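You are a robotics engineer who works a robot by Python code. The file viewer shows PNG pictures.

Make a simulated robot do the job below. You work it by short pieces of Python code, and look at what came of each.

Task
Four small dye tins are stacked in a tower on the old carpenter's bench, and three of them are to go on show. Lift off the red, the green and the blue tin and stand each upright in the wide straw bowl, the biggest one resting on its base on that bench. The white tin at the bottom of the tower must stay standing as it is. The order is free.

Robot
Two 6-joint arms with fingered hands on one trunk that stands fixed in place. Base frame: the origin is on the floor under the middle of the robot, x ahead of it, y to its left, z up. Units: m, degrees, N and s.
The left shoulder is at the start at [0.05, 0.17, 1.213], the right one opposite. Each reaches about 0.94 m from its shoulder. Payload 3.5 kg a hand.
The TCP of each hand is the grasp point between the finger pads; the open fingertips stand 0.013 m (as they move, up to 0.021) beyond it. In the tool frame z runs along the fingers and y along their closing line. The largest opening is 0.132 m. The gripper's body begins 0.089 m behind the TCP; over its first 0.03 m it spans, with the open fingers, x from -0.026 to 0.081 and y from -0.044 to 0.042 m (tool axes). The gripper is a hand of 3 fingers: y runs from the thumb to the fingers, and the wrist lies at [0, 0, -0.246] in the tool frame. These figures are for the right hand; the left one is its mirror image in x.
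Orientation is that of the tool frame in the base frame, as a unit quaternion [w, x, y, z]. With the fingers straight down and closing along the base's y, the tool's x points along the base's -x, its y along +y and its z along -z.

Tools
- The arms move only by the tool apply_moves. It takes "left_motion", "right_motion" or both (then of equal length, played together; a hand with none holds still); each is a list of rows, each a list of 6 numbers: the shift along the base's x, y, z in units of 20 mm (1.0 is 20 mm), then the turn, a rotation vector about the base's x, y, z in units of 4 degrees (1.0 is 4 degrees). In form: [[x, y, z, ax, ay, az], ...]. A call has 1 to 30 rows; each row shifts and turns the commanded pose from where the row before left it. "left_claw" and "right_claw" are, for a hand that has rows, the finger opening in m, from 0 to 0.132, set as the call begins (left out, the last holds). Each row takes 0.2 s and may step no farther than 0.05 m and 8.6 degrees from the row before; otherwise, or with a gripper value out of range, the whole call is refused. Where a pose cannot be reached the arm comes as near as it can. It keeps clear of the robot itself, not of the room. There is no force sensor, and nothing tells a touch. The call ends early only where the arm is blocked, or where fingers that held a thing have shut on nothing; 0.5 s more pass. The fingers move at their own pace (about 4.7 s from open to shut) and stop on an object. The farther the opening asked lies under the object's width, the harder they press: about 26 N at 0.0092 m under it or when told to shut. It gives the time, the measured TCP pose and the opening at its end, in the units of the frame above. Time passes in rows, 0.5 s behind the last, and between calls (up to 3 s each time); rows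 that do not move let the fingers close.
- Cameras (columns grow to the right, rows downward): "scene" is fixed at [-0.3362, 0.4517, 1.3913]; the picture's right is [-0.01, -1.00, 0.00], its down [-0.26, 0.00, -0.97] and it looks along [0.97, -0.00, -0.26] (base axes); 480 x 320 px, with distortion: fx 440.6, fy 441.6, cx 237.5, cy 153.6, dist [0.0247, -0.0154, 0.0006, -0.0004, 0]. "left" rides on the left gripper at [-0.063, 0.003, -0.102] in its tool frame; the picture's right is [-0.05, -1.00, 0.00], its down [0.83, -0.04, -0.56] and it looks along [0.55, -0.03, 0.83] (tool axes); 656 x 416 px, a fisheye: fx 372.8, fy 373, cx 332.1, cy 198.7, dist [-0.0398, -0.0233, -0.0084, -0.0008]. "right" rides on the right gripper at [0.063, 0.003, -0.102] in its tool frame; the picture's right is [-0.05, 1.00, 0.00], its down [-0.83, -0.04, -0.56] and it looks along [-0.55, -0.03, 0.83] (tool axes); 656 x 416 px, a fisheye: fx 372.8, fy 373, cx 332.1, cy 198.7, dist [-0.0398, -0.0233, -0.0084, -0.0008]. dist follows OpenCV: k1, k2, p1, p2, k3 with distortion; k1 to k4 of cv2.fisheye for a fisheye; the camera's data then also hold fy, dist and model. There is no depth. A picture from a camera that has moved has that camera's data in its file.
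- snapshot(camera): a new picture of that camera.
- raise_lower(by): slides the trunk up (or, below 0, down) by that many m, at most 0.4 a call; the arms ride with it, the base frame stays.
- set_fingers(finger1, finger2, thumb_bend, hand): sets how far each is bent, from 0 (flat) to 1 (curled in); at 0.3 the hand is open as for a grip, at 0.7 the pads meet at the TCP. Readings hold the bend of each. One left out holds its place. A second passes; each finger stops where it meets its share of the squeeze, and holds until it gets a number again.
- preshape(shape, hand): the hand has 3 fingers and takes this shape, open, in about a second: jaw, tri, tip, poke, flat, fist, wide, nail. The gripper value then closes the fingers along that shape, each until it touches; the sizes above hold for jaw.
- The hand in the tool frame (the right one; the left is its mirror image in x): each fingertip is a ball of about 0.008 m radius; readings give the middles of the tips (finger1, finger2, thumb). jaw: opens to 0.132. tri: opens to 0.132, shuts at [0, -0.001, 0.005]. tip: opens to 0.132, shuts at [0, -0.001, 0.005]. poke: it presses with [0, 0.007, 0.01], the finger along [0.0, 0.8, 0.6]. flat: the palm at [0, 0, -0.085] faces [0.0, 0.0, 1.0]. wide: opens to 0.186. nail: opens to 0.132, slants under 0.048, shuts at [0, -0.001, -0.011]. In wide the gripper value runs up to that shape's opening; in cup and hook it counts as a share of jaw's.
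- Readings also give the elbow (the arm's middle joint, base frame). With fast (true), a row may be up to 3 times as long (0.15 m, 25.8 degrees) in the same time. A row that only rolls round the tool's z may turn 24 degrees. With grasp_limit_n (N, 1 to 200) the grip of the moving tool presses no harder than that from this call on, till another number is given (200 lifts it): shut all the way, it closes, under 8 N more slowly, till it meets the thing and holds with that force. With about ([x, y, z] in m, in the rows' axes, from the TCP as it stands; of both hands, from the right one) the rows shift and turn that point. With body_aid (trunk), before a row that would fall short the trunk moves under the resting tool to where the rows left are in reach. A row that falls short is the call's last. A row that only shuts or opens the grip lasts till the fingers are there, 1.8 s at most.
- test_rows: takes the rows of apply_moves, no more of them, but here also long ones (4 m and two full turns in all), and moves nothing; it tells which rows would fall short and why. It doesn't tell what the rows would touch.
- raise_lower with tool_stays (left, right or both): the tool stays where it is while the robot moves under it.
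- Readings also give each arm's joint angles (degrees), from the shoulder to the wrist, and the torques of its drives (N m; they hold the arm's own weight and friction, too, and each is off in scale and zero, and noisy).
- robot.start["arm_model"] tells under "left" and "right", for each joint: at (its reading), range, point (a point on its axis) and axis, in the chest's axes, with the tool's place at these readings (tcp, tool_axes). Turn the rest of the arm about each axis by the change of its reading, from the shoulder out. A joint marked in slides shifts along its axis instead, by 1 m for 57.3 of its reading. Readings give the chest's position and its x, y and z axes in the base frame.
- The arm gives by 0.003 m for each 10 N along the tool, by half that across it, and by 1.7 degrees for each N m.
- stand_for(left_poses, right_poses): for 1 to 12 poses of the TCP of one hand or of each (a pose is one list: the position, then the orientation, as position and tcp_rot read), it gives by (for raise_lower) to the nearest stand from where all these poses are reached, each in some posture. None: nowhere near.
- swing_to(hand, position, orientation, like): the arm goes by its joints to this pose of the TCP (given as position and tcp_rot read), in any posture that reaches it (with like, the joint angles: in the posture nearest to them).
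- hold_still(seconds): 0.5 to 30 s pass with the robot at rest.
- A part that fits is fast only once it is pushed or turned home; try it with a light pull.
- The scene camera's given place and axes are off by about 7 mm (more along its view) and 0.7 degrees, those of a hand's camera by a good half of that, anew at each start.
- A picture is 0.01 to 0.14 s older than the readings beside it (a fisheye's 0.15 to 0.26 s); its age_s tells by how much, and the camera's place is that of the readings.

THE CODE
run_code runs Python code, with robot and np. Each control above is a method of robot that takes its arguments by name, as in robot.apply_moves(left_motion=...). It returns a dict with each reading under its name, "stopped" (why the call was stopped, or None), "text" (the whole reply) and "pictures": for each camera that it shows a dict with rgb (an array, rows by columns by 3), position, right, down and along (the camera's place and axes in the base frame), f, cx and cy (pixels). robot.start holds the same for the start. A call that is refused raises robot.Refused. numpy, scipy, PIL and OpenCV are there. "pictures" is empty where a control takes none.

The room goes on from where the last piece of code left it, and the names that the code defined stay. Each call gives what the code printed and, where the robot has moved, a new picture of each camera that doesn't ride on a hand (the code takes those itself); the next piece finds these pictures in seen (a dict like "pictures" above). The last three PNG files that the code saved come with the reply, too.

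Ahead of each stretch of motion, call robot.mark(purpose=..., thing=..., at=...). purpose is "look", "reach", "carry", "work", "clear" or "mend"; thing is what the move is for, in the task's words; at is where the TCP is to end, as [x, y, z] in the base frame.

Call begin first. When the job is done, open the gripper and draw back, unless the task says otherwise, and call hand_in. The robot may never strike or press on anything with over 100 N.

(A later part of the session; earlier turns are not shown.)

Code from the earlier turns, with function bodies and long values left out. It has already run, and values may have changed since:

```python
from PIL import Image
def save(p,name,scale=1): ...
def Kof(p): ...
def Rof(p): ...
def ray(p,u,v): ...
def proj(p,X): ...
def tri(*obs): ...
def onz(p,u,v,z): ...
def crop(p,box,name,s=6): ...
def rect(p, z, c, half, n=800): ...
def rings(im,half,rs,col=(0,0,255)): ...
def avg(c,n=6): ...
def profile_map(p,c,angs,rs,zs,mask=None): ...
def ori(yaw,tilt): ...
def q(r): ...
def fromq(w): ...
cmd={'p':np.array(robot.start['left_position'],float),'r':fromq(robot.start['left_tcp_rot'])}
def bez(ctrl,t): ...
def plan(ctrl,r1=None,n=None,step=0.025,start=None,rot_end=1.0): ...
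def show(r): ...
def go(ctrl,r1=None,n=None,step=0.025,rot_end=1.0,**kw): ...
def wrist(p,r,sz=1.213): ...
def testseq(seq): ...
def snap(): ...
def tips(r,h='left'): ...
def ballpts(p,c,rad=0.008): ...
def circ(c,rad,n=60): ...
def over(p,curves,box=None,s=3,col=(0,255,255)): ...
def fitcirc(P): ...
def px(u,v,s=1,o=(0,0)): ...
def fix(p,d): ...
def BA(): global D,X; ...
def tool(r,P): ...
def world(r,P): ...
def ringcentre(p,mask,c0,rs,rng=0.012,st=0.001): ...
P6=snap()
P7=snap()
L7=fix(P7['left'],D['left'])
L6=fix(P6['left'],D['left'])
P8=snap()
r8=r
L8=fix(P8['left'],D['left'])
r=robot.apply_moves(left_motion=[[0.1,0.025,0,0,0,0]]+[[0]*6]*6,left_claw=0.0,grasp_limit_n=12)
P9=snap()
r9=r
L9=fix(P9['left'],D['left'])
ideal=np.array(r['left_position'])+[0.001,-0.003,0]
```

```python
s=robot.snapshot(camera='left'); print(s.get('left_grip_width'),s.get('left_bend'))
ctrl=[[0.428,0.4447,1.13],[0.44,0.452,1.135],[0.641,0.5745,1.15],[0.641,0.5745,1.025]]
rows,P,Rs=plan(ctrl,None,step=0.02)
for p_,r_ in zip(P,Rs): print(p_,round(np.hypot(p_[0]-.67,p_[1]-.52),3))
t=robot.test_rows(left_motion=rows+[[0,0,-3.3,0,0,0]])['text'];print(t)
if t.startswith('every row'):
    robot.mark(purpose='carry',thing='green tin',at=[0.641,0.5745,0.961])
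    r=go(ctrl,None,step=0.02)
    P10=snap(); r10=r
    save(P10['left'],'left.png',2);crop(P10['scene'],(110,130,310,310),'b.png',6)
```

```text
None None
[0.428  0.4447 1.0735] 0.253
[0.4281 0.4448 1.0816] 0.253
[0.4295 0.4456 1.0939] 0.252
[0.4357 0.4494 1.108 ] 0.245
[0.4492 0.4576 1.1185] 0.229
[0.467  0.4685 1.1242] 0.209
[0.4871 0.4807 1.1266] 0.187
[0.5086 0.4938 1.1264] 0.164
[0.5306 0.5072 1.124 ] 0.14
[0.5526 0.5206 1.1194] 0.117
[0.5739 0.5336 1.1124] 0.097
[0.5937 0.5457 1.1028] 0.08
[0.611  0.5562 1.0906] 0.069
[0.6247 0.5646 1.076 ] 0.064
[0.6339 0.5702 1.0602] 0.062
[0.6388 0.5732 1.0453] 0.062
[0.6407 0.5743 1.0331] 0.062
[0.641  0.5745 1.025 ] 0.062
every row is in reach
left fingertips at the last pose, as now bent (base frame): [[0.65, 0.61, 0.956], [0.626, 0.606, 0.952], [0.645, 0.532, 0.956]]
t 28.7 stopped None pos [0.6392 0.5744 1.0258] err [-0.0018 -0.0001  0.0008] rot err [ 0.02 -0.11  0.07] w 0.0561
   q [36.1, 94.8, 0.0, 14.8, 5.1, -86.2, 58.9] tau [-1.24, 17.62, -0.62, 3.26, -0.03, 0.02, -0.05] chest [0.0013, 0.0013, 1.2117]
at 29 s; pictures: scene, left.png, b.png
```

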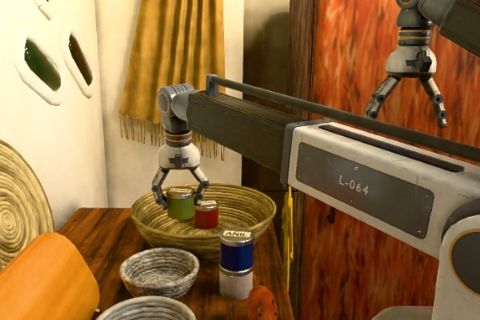

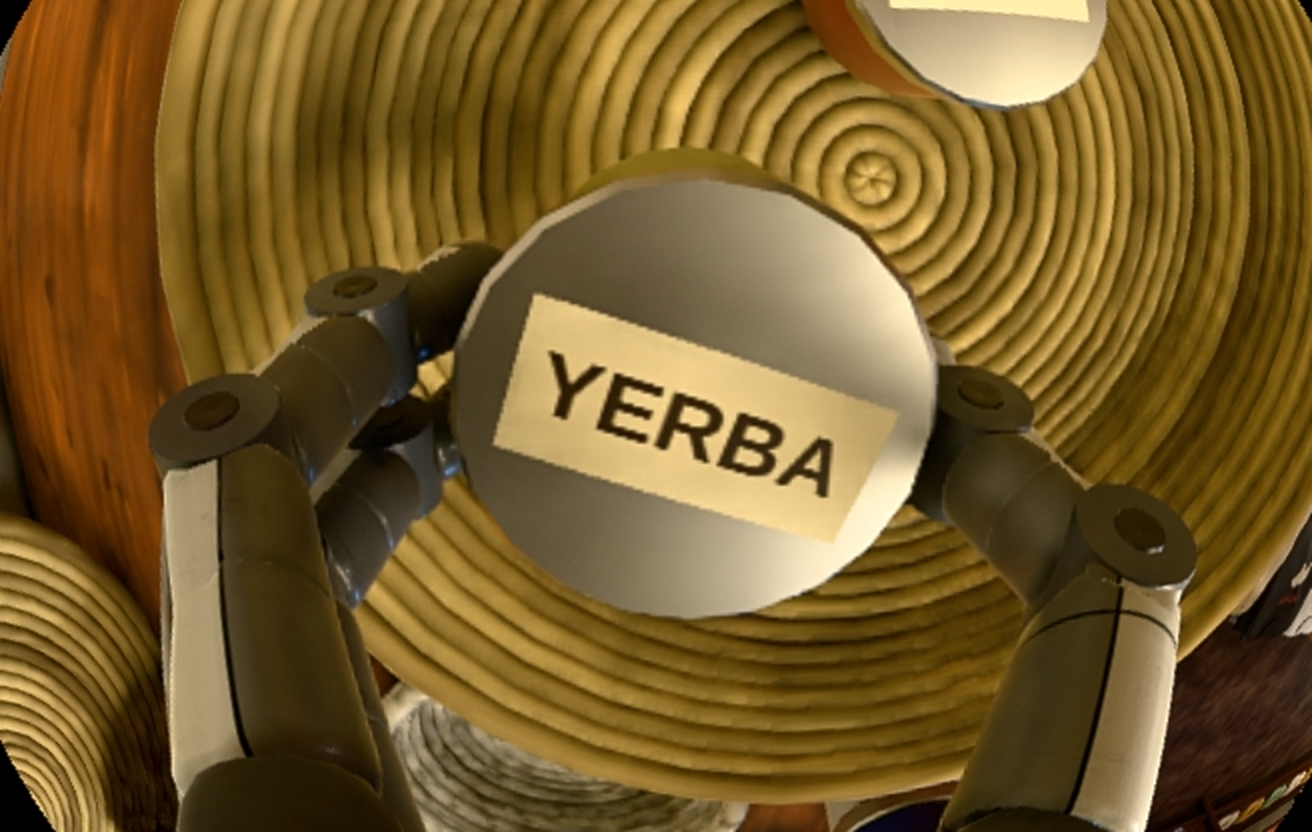

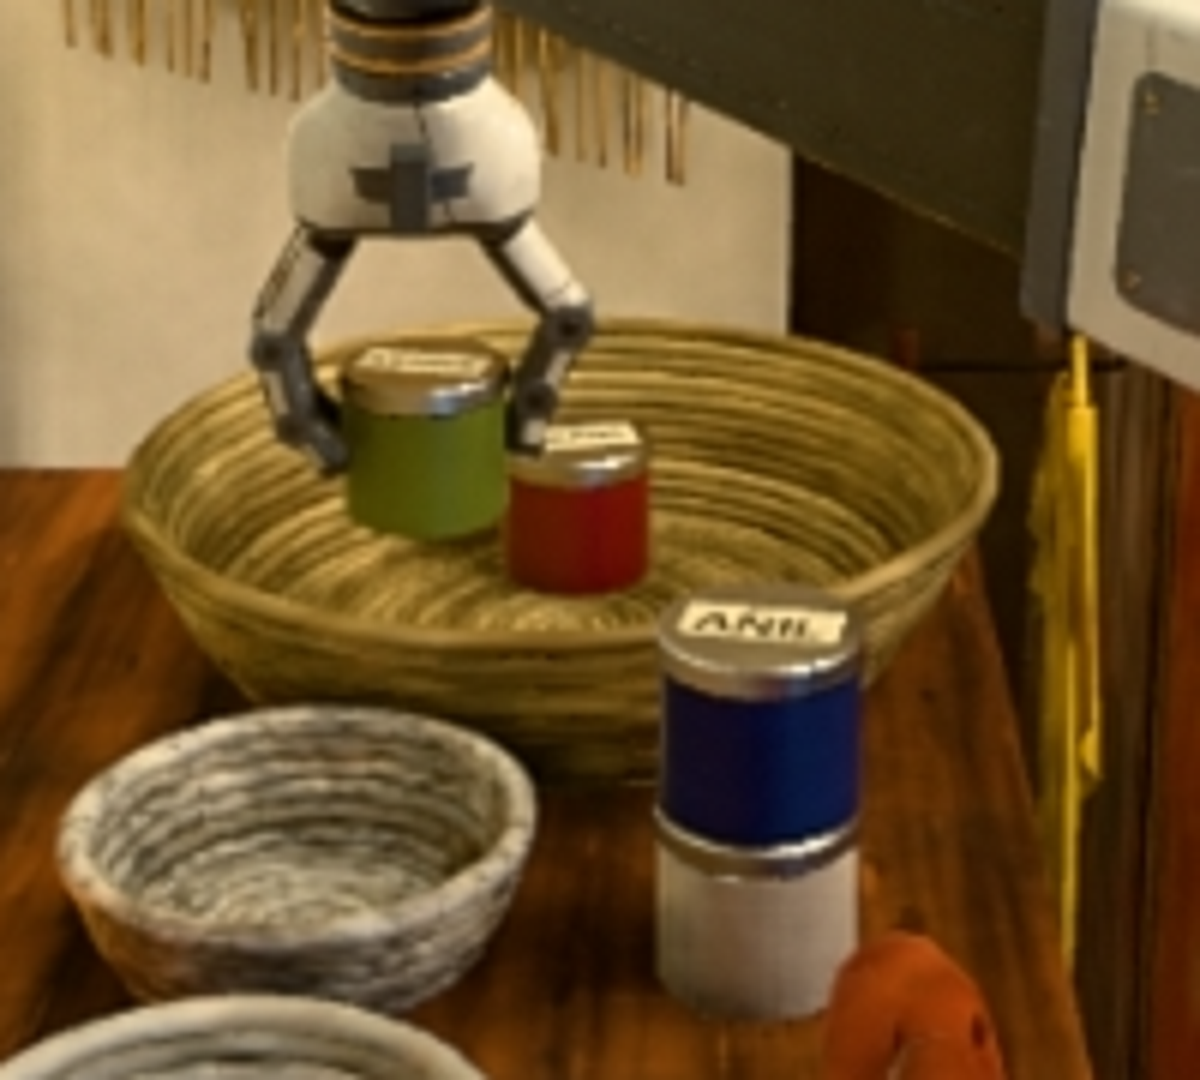

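```python
print('bowl',onz(fix(P10['left'],D['left']),*px(870,178,2),0.925))
r=go([[0.642,0.574,0.9605]],n=8)
P11=snap(); r11=r
save(P11['left'],'left.png',2);crop(P11['scene'],(110,130,310,310),'b.png',6);crop(P11['right'],(516,30,656,230),'a.png',5)
```

```text
bowl [0.6688 0.5194 0.925 ]
t 30.7 stopped None pos [0.6429 0.5717 0.9631] err [ 0.0009 -0.0023  0.0026] rot err [ 0.02 -0.11  0.07] w 0.0561
   q [35.9, 89.5, 0.0, 14.7, 5.1, -80.9, 58.6] tau [-1.43, 16.29, -0.64, 0.25, -0.05, 0.1, -0.04] chest [0.0012, 0.0013, 1.2117]
at 31 s; pictures: scene, left.png, b.png, a.png
```

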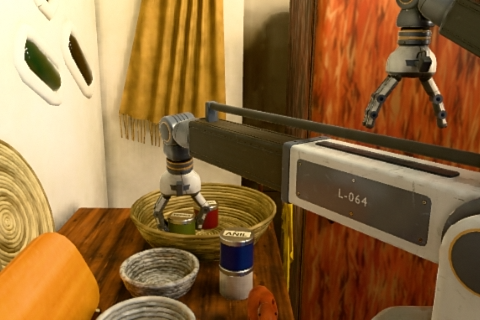

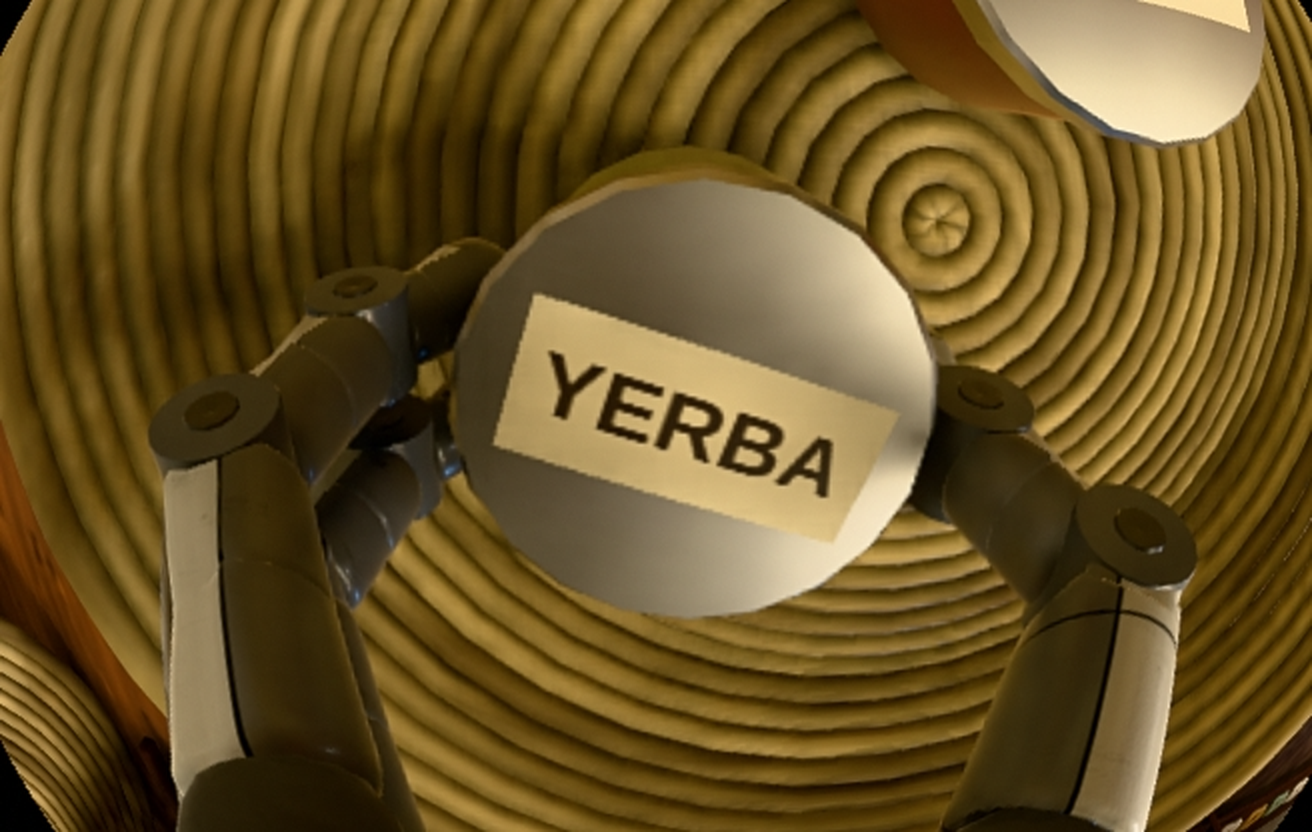

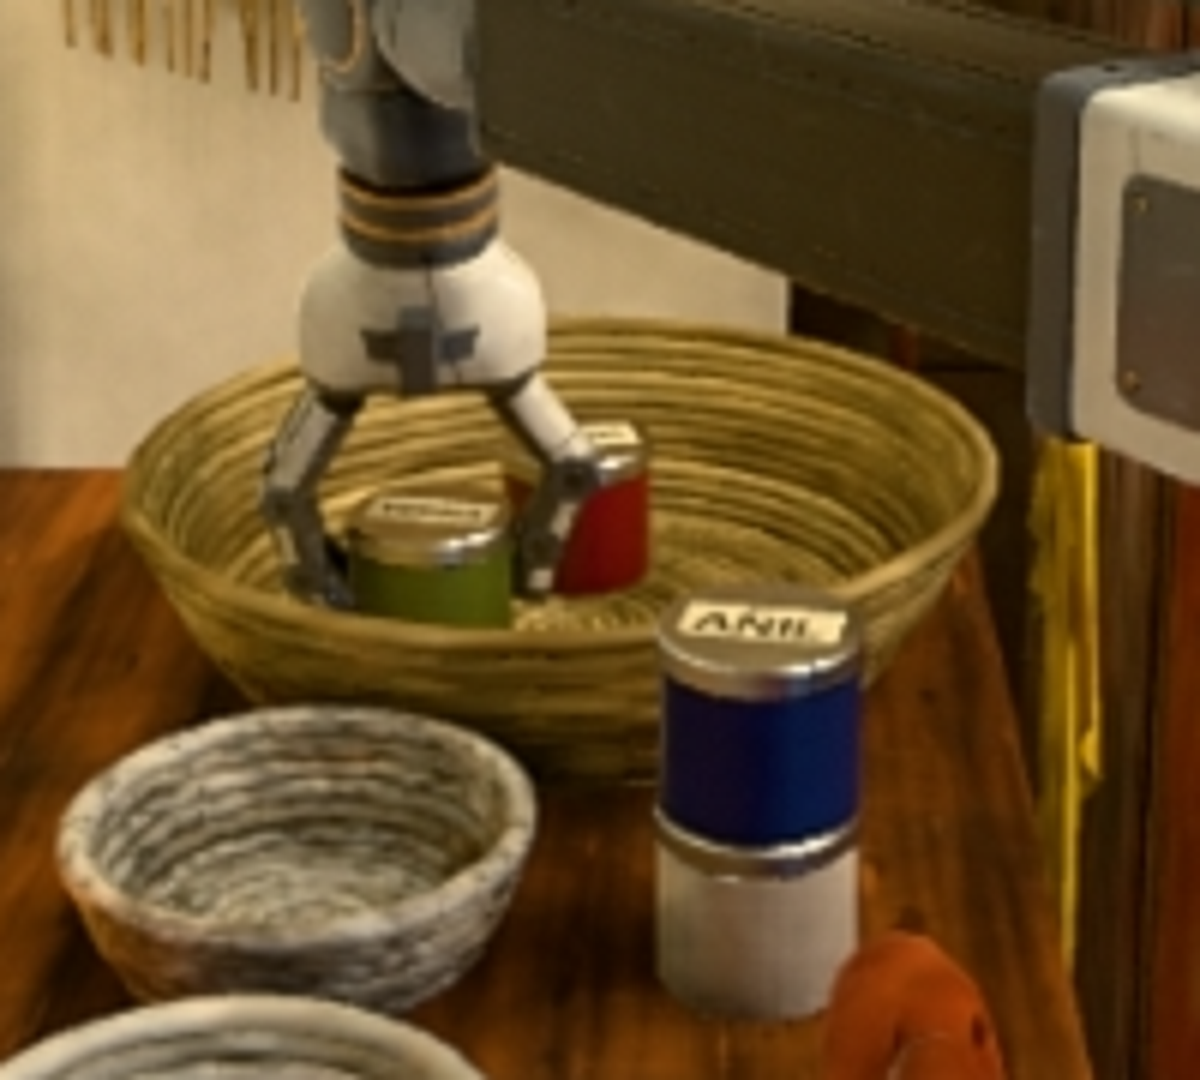

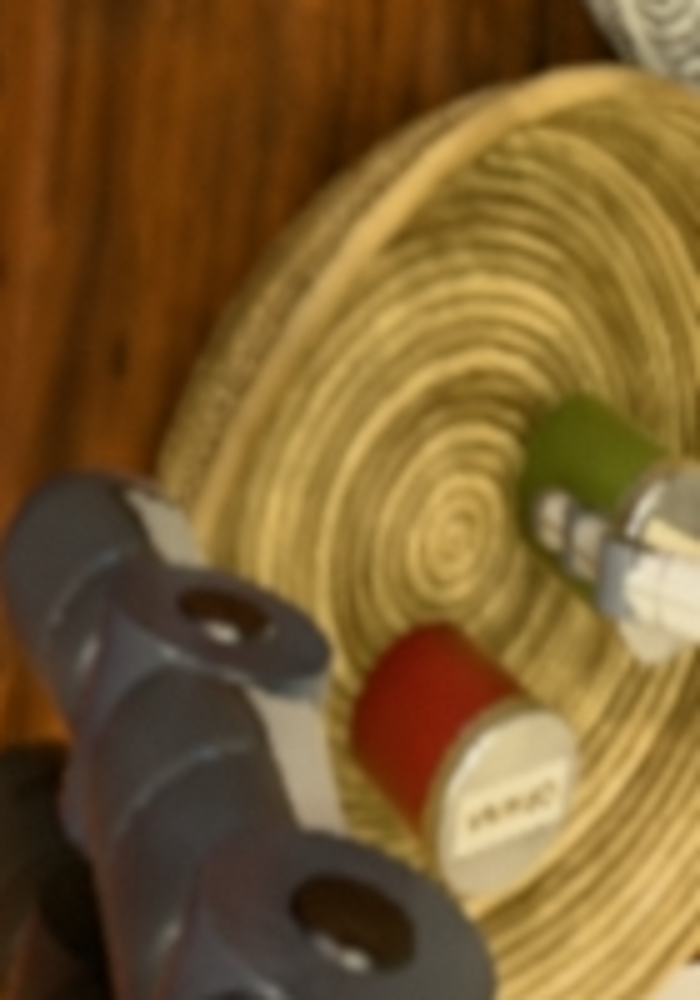

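```python
robot.mark(purpose='clear',thing='green tin',at=[0.640,0.573,1.025])
r=robot.apply_moves(left_motion=[[0]*6],left_claw=0.09); show(r)
assert r['left_grip_width']>0.083
r=go([[0.642,0.574,0.99],[0.640,0.573,1.025]],n=4)
P12=snap()
robot.mark(purpose='reach',thing='blue tin',at=[0.4274,0.445,1.014])
ctrl=[[0.625,0.564,1.10],[0.48,0.478,1.13],[0.430,0.4465,1.075]]
rows,P,Rs=plan(ctrl,ori(35,0),step=0.024)
t=robot.test_rows(left_motion=rows)['text'];print(t)
if t.startswith('every row'):
    r=go(ctrl,ori(35,0),step=0.024)
    P13=snap(); r13=r
    L13=fix(P13['left'],D['left'])
    save(P12['left'],'left.png',1)
    Image.fromarray(over(L13,[circ([0.4287,0.4415,1.039],0.0325)],None,2)).save('a.png')
    crop(P13['scene'],(110,130,310,310),'b.png',6)
```

```text
t 32.2 stopped None pos [0.6428 0.5717 0.9634] err [ 0.0008 -0.0023  0.0029] rot err [ 0.02 -0.11  0.07] w 0.0896
   q [35.9, 89.5, 0.0, 14.7, 5.1, -80.9, 58.6] tau [-1.25, 16.8, -0.58, 0.78, -0.04, 0.06, -0.07] chest [0.0012, 0.0012, 1.2117]
t 33.6 stopped None pos [0.6376 0.5709 1.0277] err [-0.0024 -0.0021  0.0027] rot err [ 0.02 -0.11  0.07] w 0.0901
   q [36.0, 95.0, 0.0, 14.7, 5.1, -86.4, 59.0] tau [-1.4, 16.12, -0.71, 3.17, -0.03, 0.1, -0.05] chest [0.0012, 0.0012, 1.2116]
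every row is in reach
left fingertips at the last pose, as now bent (base frame): [[0.409, 0.495, 1.07], [0.389, 0.482, 1.071], [0.46, 0.401, 1.072]]
t 37.1 stopped None pos [0.4295 0.445  1.0747] err [-0.0005 -0.0015 -0.0003] rot err [ 0.18 -0.18 -0.09] w 0.0901
   q [35.9, 103.3, 0.0, 3.3, 0.0, -103.0, 88.9] tau [-1.78, 11.98, -0.59, 6.32, -0.14, -0.17, -0.02] chest [0.001, 0.0011, 1.2117]
at 37 s; pictures: scene, left.png, a.png, b.png
```

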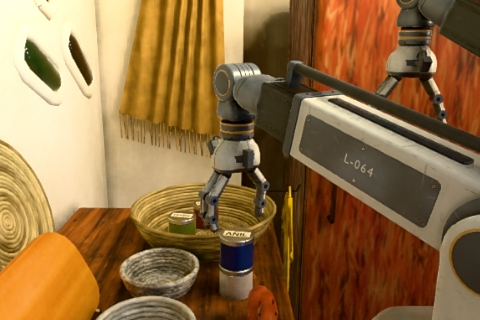

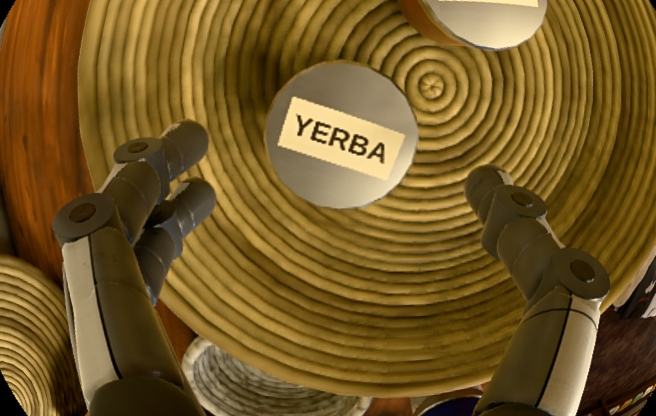

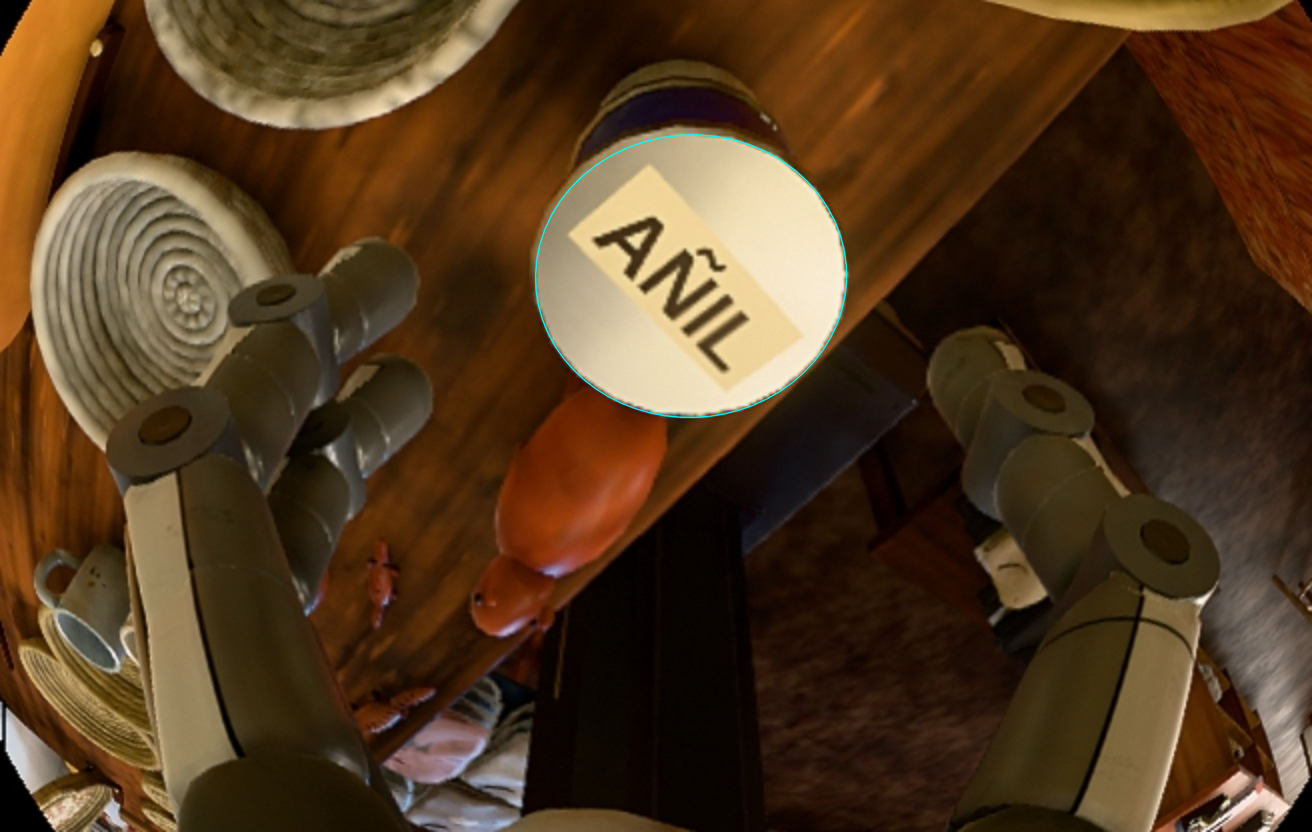

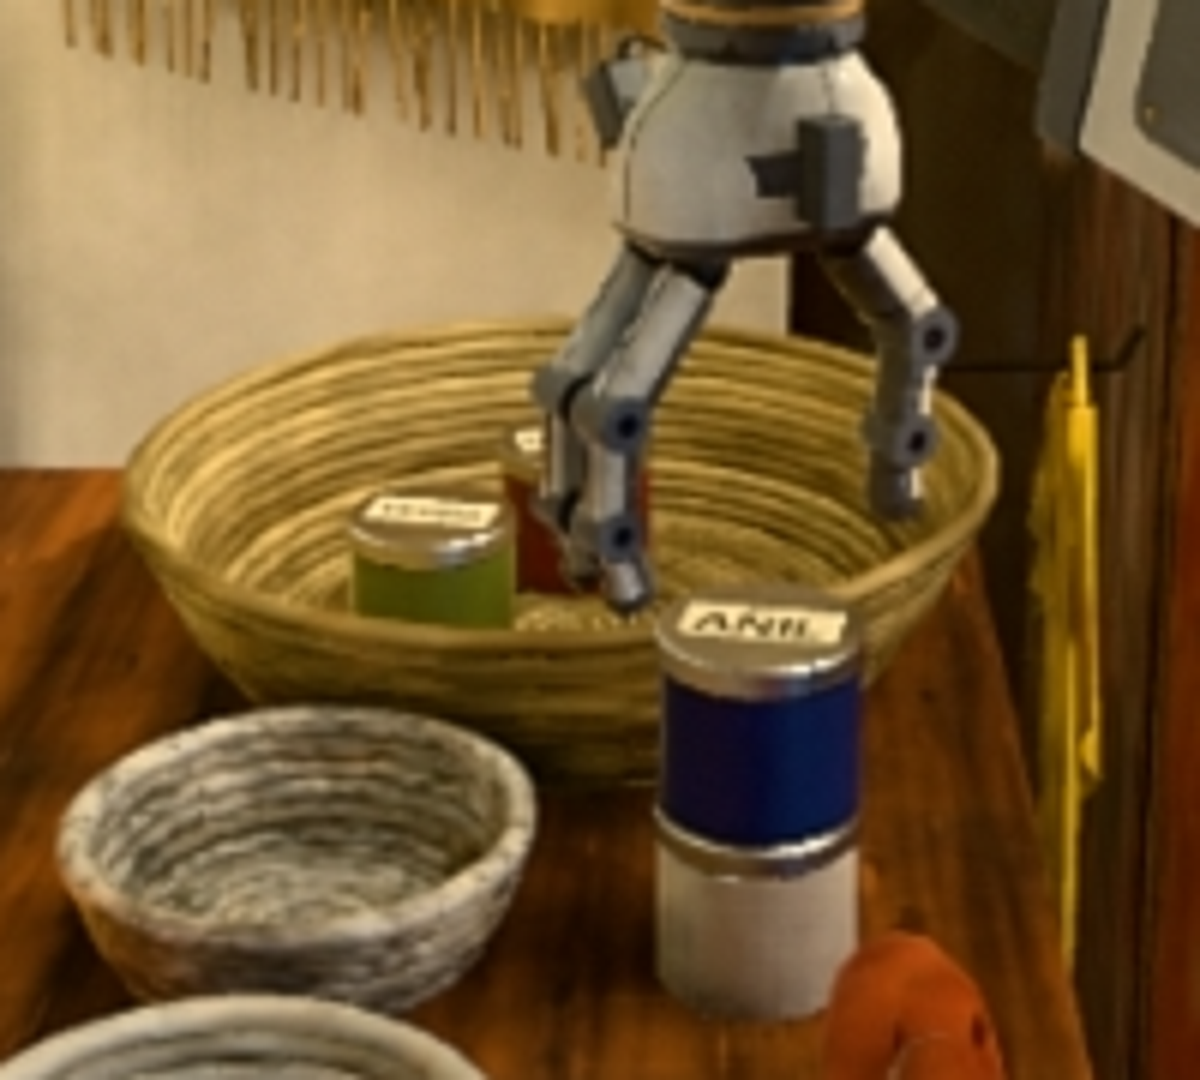

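```python
robot.mark(purpose='reach',thing='blue tin',at=[0.4276,0.4458,1.0145])
r=go([[0.4276,0.4458,1.066],[0.4276,0.4458,1.05],[0.4276,0.4458,1.0145]],n=6)
P14=snap(); r14=r
L14=fix(P14['left'],D['left'])
ideal=world(r,[0,-0.0035,0]); ideal[2]=1.039
Image.fromarray(over(L14,[circ(ideal,0.0325)]+[ballpts(L14,c) for c in tips(r14)],None,2)).save('a.png')
crop(P14['scene'],(170,150,310,310),'b.png',6)
```

```text
t 38.6 stopped None pos [0.4268 0.4439 1.0145] err [-0.0008 -0.0019  0.    ] rot err [ 0.18 -0.18 -0.09] w 0.0901
   q [36.1, 96.1, 0.0, 2.7, 0.0, -95.9, 88.7] tau [-1.23, 11.72, -0.64, 3.17, -0.15, -0.02, -0.04] chest [0.001, 0.0011, 1.2116]
at 39 s; pictures: scene, a.png, b.png
```

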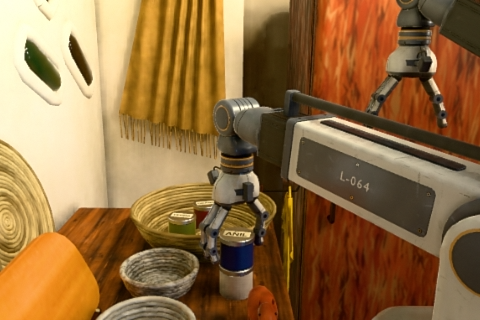

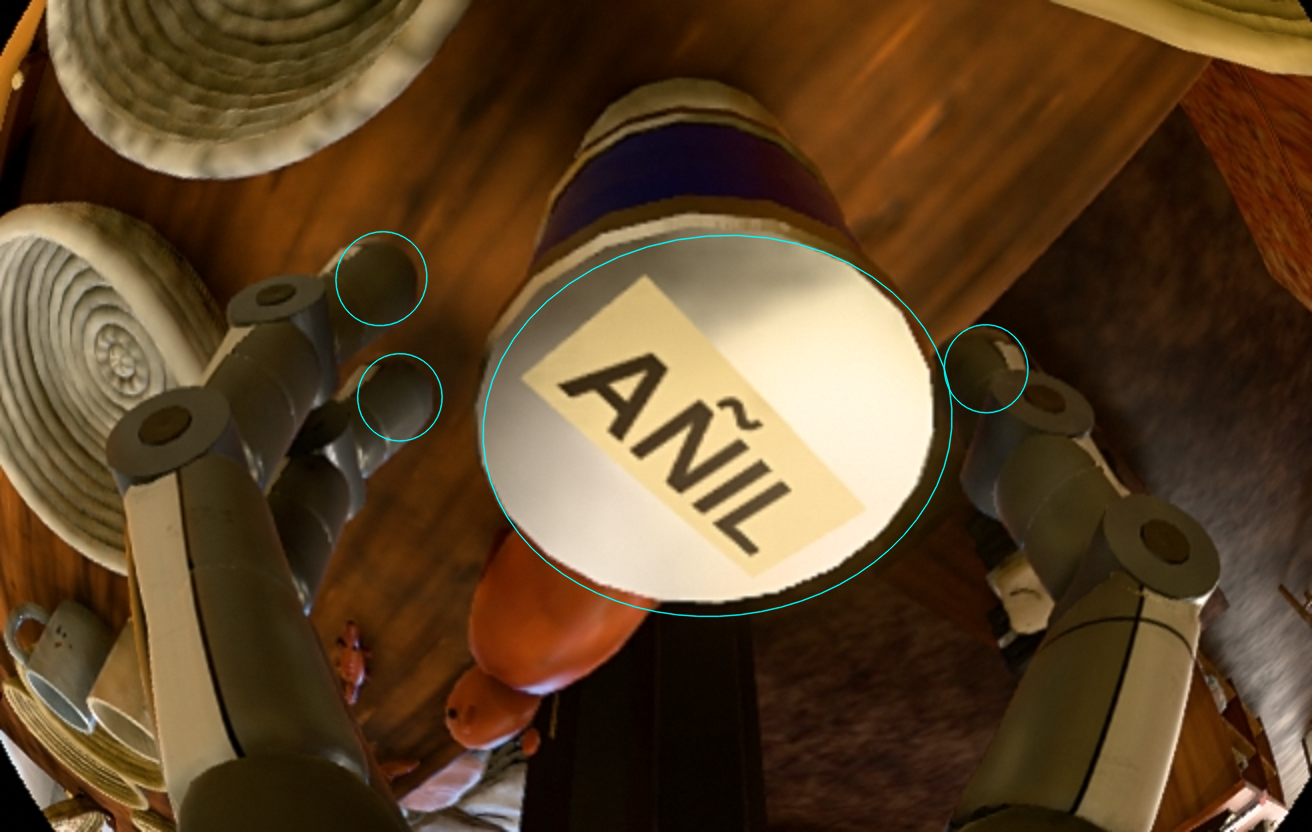

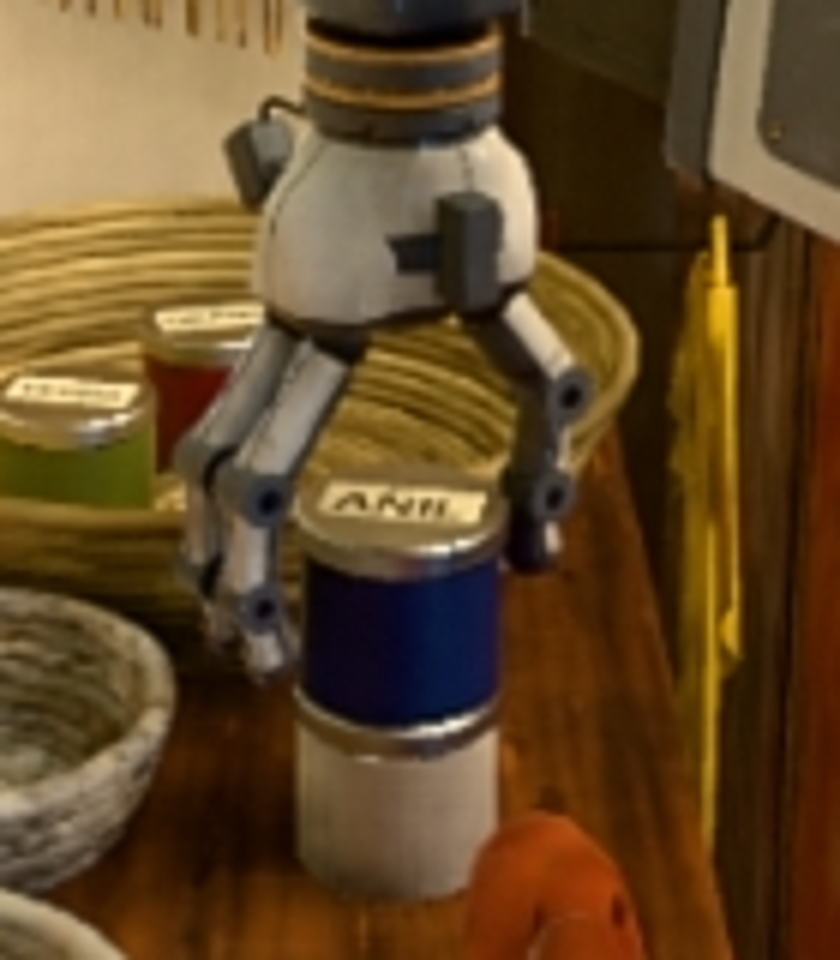

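```python
r=robot.apply_moves(left_motion=[[0.08,0.06,0,0,0,0]]+[[0]*6]*7,left_claw=0.0,grasp_limit_n=12); cmd['p']=cmd['p']+[0.0016,0.0012,0]; show(r)
P15=snap(); r15=r
save(P15['left'],'a.png',2)
crop(P15['scene'],(170,150,310,310),'b.png',6); print(r['left_bend'])
print('green',onz(fix(P12['left'],D['left']),341,136,0.987),'bowl',onz(fix(P12['left'],D['left']),431,86,0.925))
ctrl=[[0.4292,0.447,1.095],[0.44,0.448,1.11],[0.637,0.4735,1.13],[0.637,0.4735,1.03]]
rows,P,Rs=plan(ctrl,ori(55,0),step=0.02)
for p_,r_ in zip(P,Rs): print(p_,round(np.hypot(p_[0]-.67,p_[1]-.52),3),round(np.degrees((r_*cmd['r'].inv()).magnitude()),1))
print(robot.test_rows(left_motion=rows+[[0,0,-3.5,0,0,0]])['text'])
```

```text
t 40.7 stopped None pos [0.4296 0.4455 1.0151] err [ 0.0004 -0.0015  0.0006] rot err [ 0.18 -0.18 -0.09] w 0.0569
   q [36.0, 96.1, 0.0, 2.8, 0.0, -95.8, 88.8] tau [-1.28, 11.38, -0.65, 3.21, -0.14, 0.0, -0.06] chest [0.001, 0.0011, 1.2116]
[0.54, 0.54, 0.51]
green [0.6453 0.5718 0.987 ] bowl [0.669  0.5197 0.925 ]
[0.4292 0.447  1.0145] 0.252 0.0
[0.4293 0.447  1.0225] 0.252 0.5
[0.4297 0.4471 1.0349] 0.251 1.4
[0.4318 0.4473 1.0508] 0.249 2.4
[0.4384 0.4481 1.0687] 0.242 3.7
[0.4529 0.4499 1.0845] 0.228 5.1
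[0.4738 0.4526 1.0948] 0.207 6.7
[0.4977 0.4556 1.1002] 0.184 8.3
[0.5228 0.4588 1.102 ] 0.159 10.0
[0.5479 0.462  1.1005] 0.135 11.7
[0.572  0.4651 1.096 ] 0.112 13.3
[0.594  0.468  1.0884] 0.092 14.9
[0.6126 0.4703 1.0775] 0.076 16.3
[0.6261 0.4721 1.0641] 0.065 17.6
[0.6336 0.4731 1.05  ] 0.059 18.6
[0.6365 0.4734 1.038 ] 0.057 19.5
[0.637  0.4735 1.03  ] 0.057 20.0
every row is in reach
left fingertips at the last pose, as now bent (base frame): [[0.615, 0.501, 0.956], [0.602, 0.482, 0.956], [0.669, 0.449, 0.957]]
at 41 s; pictures: scene, a.png, b.png
```

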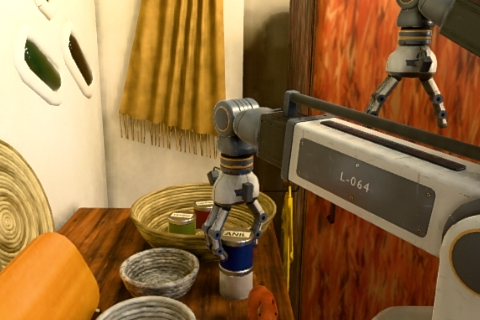

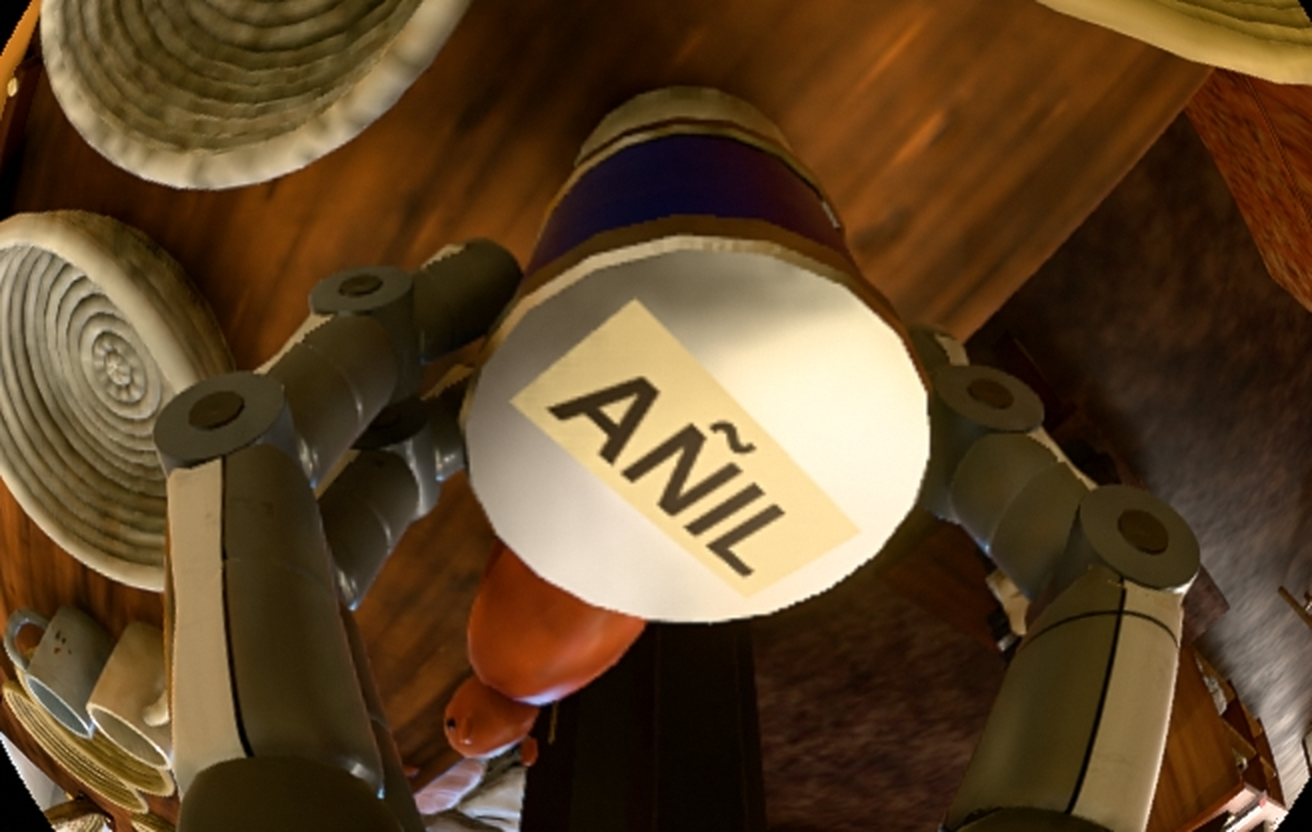

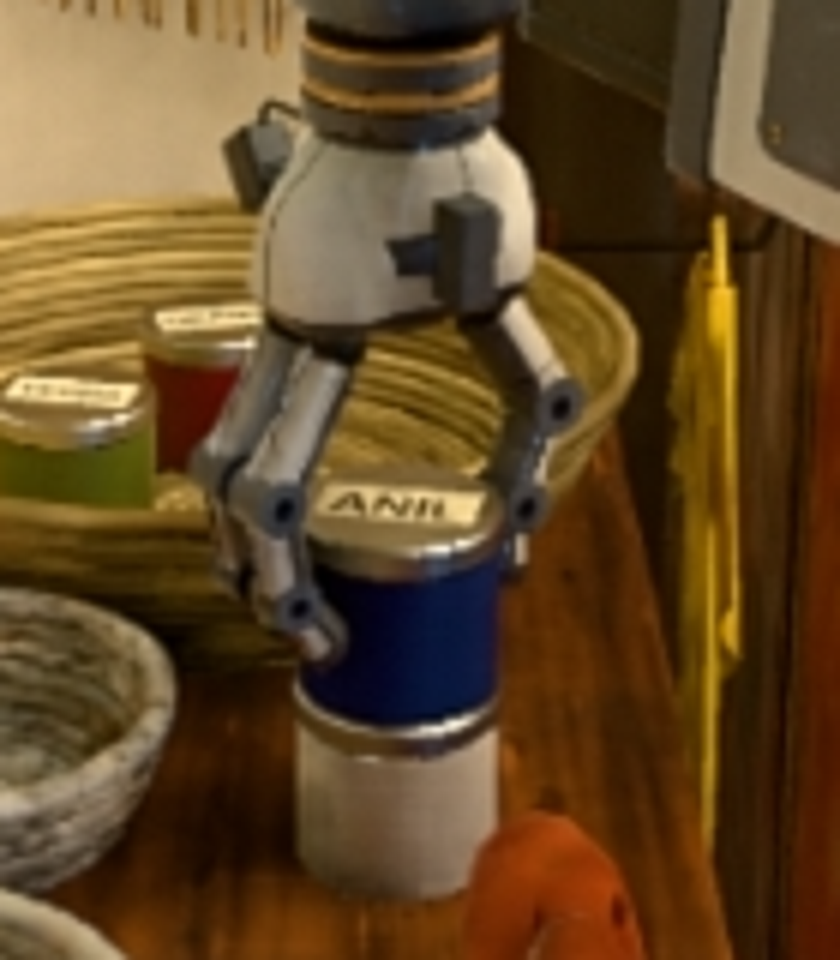

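```python
robot.mark(purpose='carry',thing='blue tin',at=[0.637,0.4735,0.961])
# no turn until the tin is off the white one
rows=np.array(rows); w=rows[:,5].copy(); w[:2]=0; rows[:,5]=w*rows[:,5].sum()/w.sum()
r=robot.apply_moves(left_motion=rows.tolist()); cmd['p']=P[-1];cmd['r']=Rs[-1];show(r)
P16=snap(); r16=r
save(P16['left'],'left.png',2);crop(P16['scene'],(110,130,310,310),'b.png',6);crop(P16['right'],(496,0,656,230),'a.png',5)
```

```text
t 44.9 stopped None pos [0.6365 0.4728 1.0317] err [-0.0005 -0.0007  0.0017] rot err [-0.26 -0.    0.03] w 0.0565
   q [27.3, 95.8, 0.0, 13.9, 0.2, -95.7, 117.9] tau [-1.24, 17.02, -0.56, 3.65, -0.14, -0.16, -0.05] chest [0.0013, 0.0011, 1.2117]
at 45 s; pictures: scene, left.png, b.png, a.png
```

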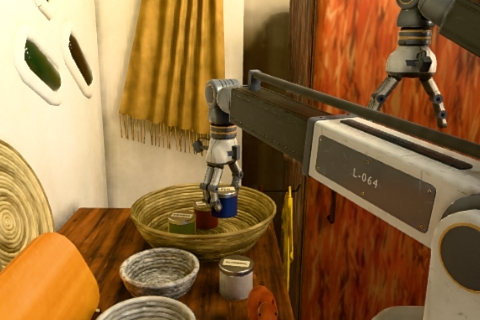

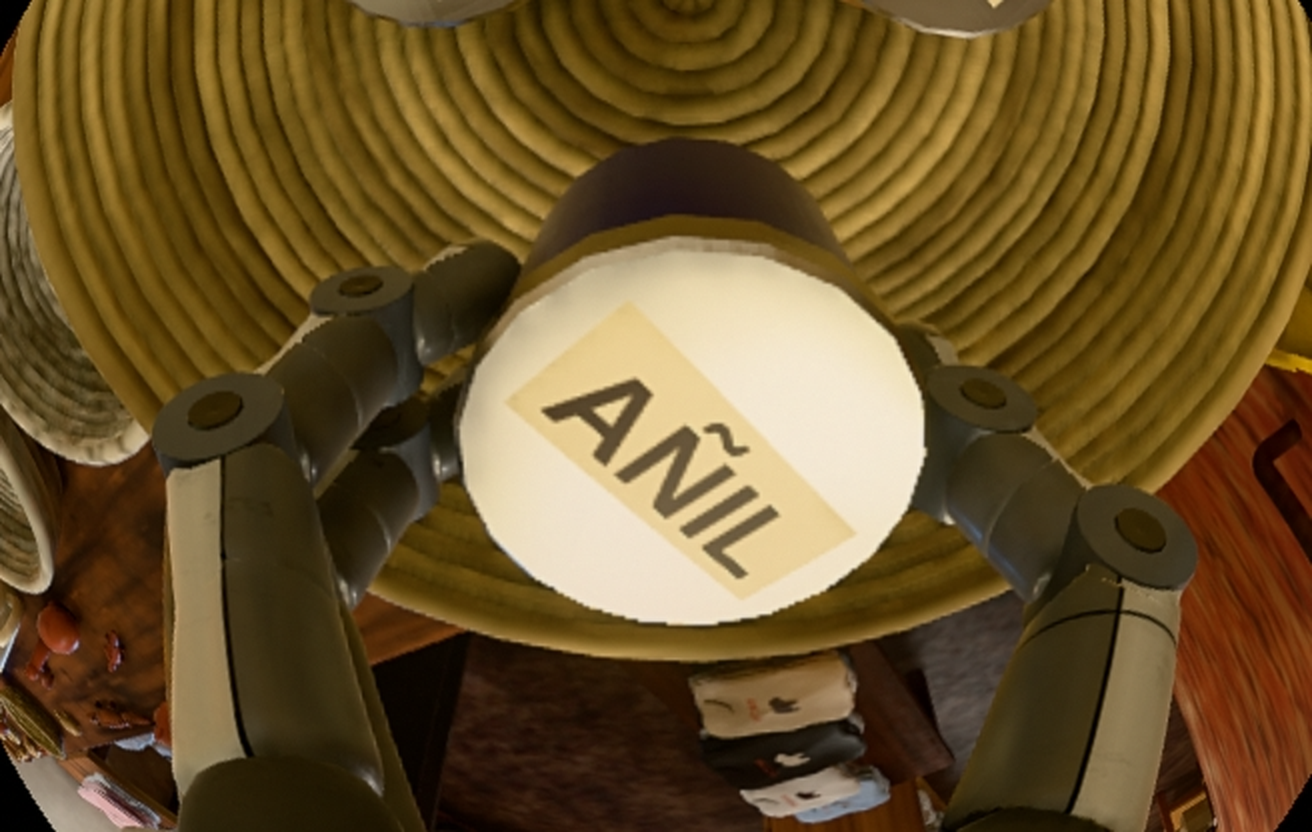

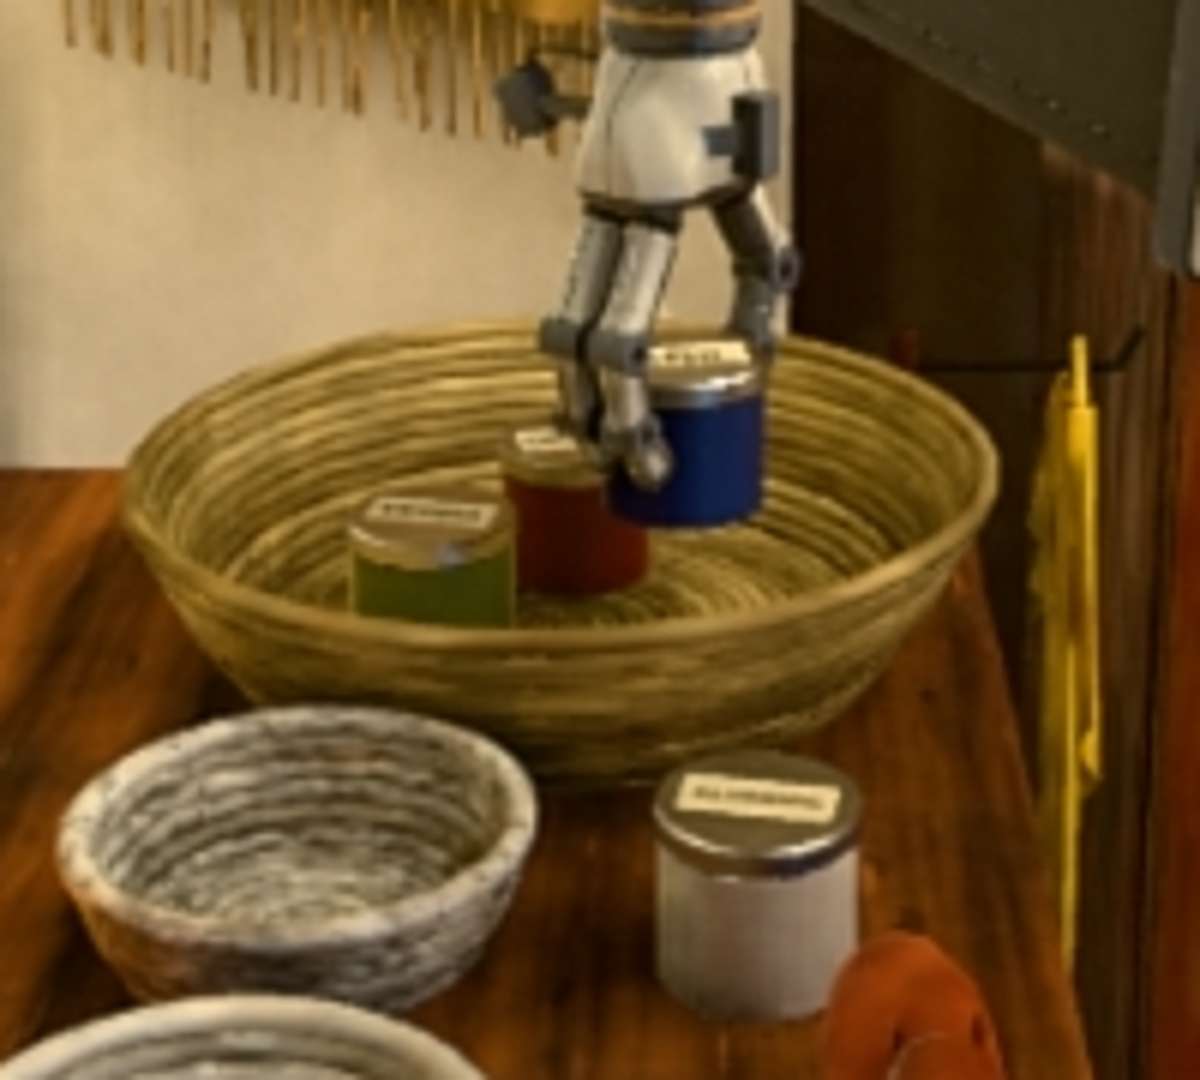

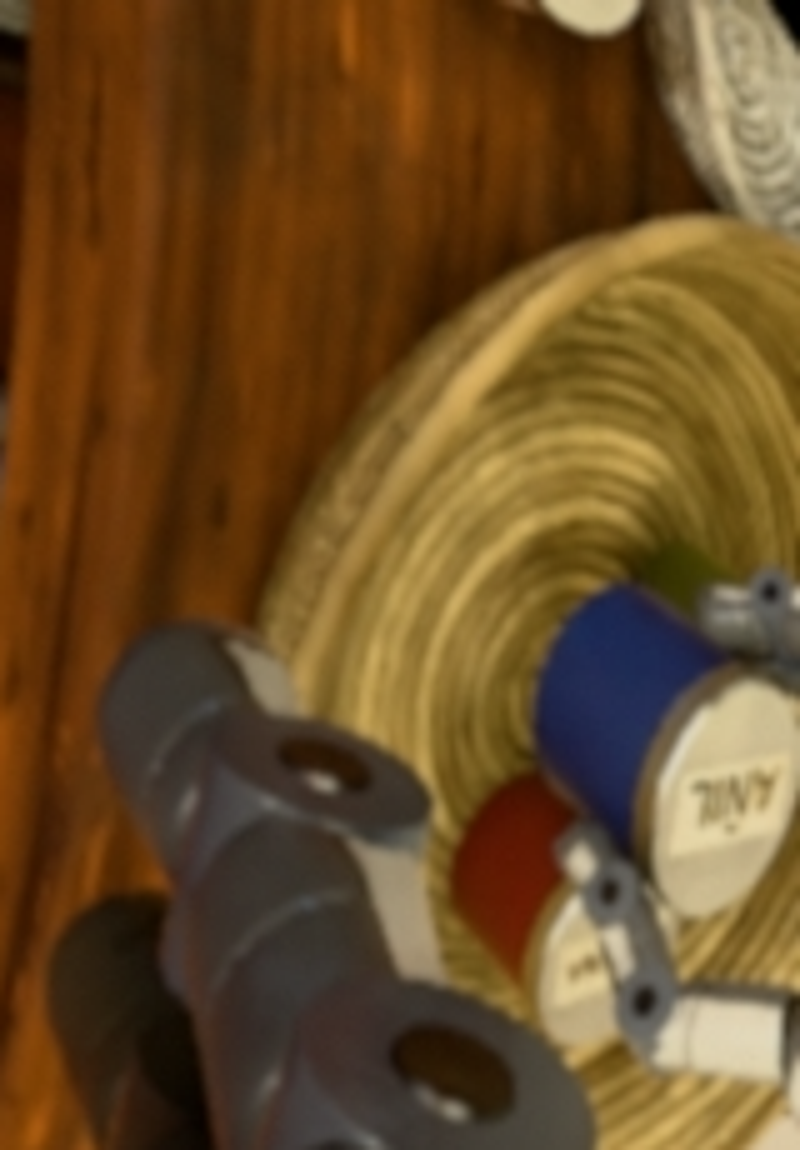

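```python
r=go([[0.6378,0.4745,0.960]],n=8)
P17=snap(); r17=r
save(P17['left'],'left.png',2);crop(P17['scene'],(110,130,310,310),'b.png',6);crop(P17['right'],(496,0,656,230),'a.png',5)
```

```text
t 46.8 stopped None pos [0.6375 0.4731 0.9624] err [-0.0003 -0.0014  0.0024] rot err [-0.26 -0.    0.03] w 0.0565
   q [27.4, 89.8, 0.0, 13.7, 0.2, -89.8, 117.8] tau [-1.02, 14.98, -0.62, 1.14, -0.28, 0.05, -0.07] chest [0.0011, 0.001, 1.2117]
at 47 s; pictures: scene, left.png, b.png, a.png
```

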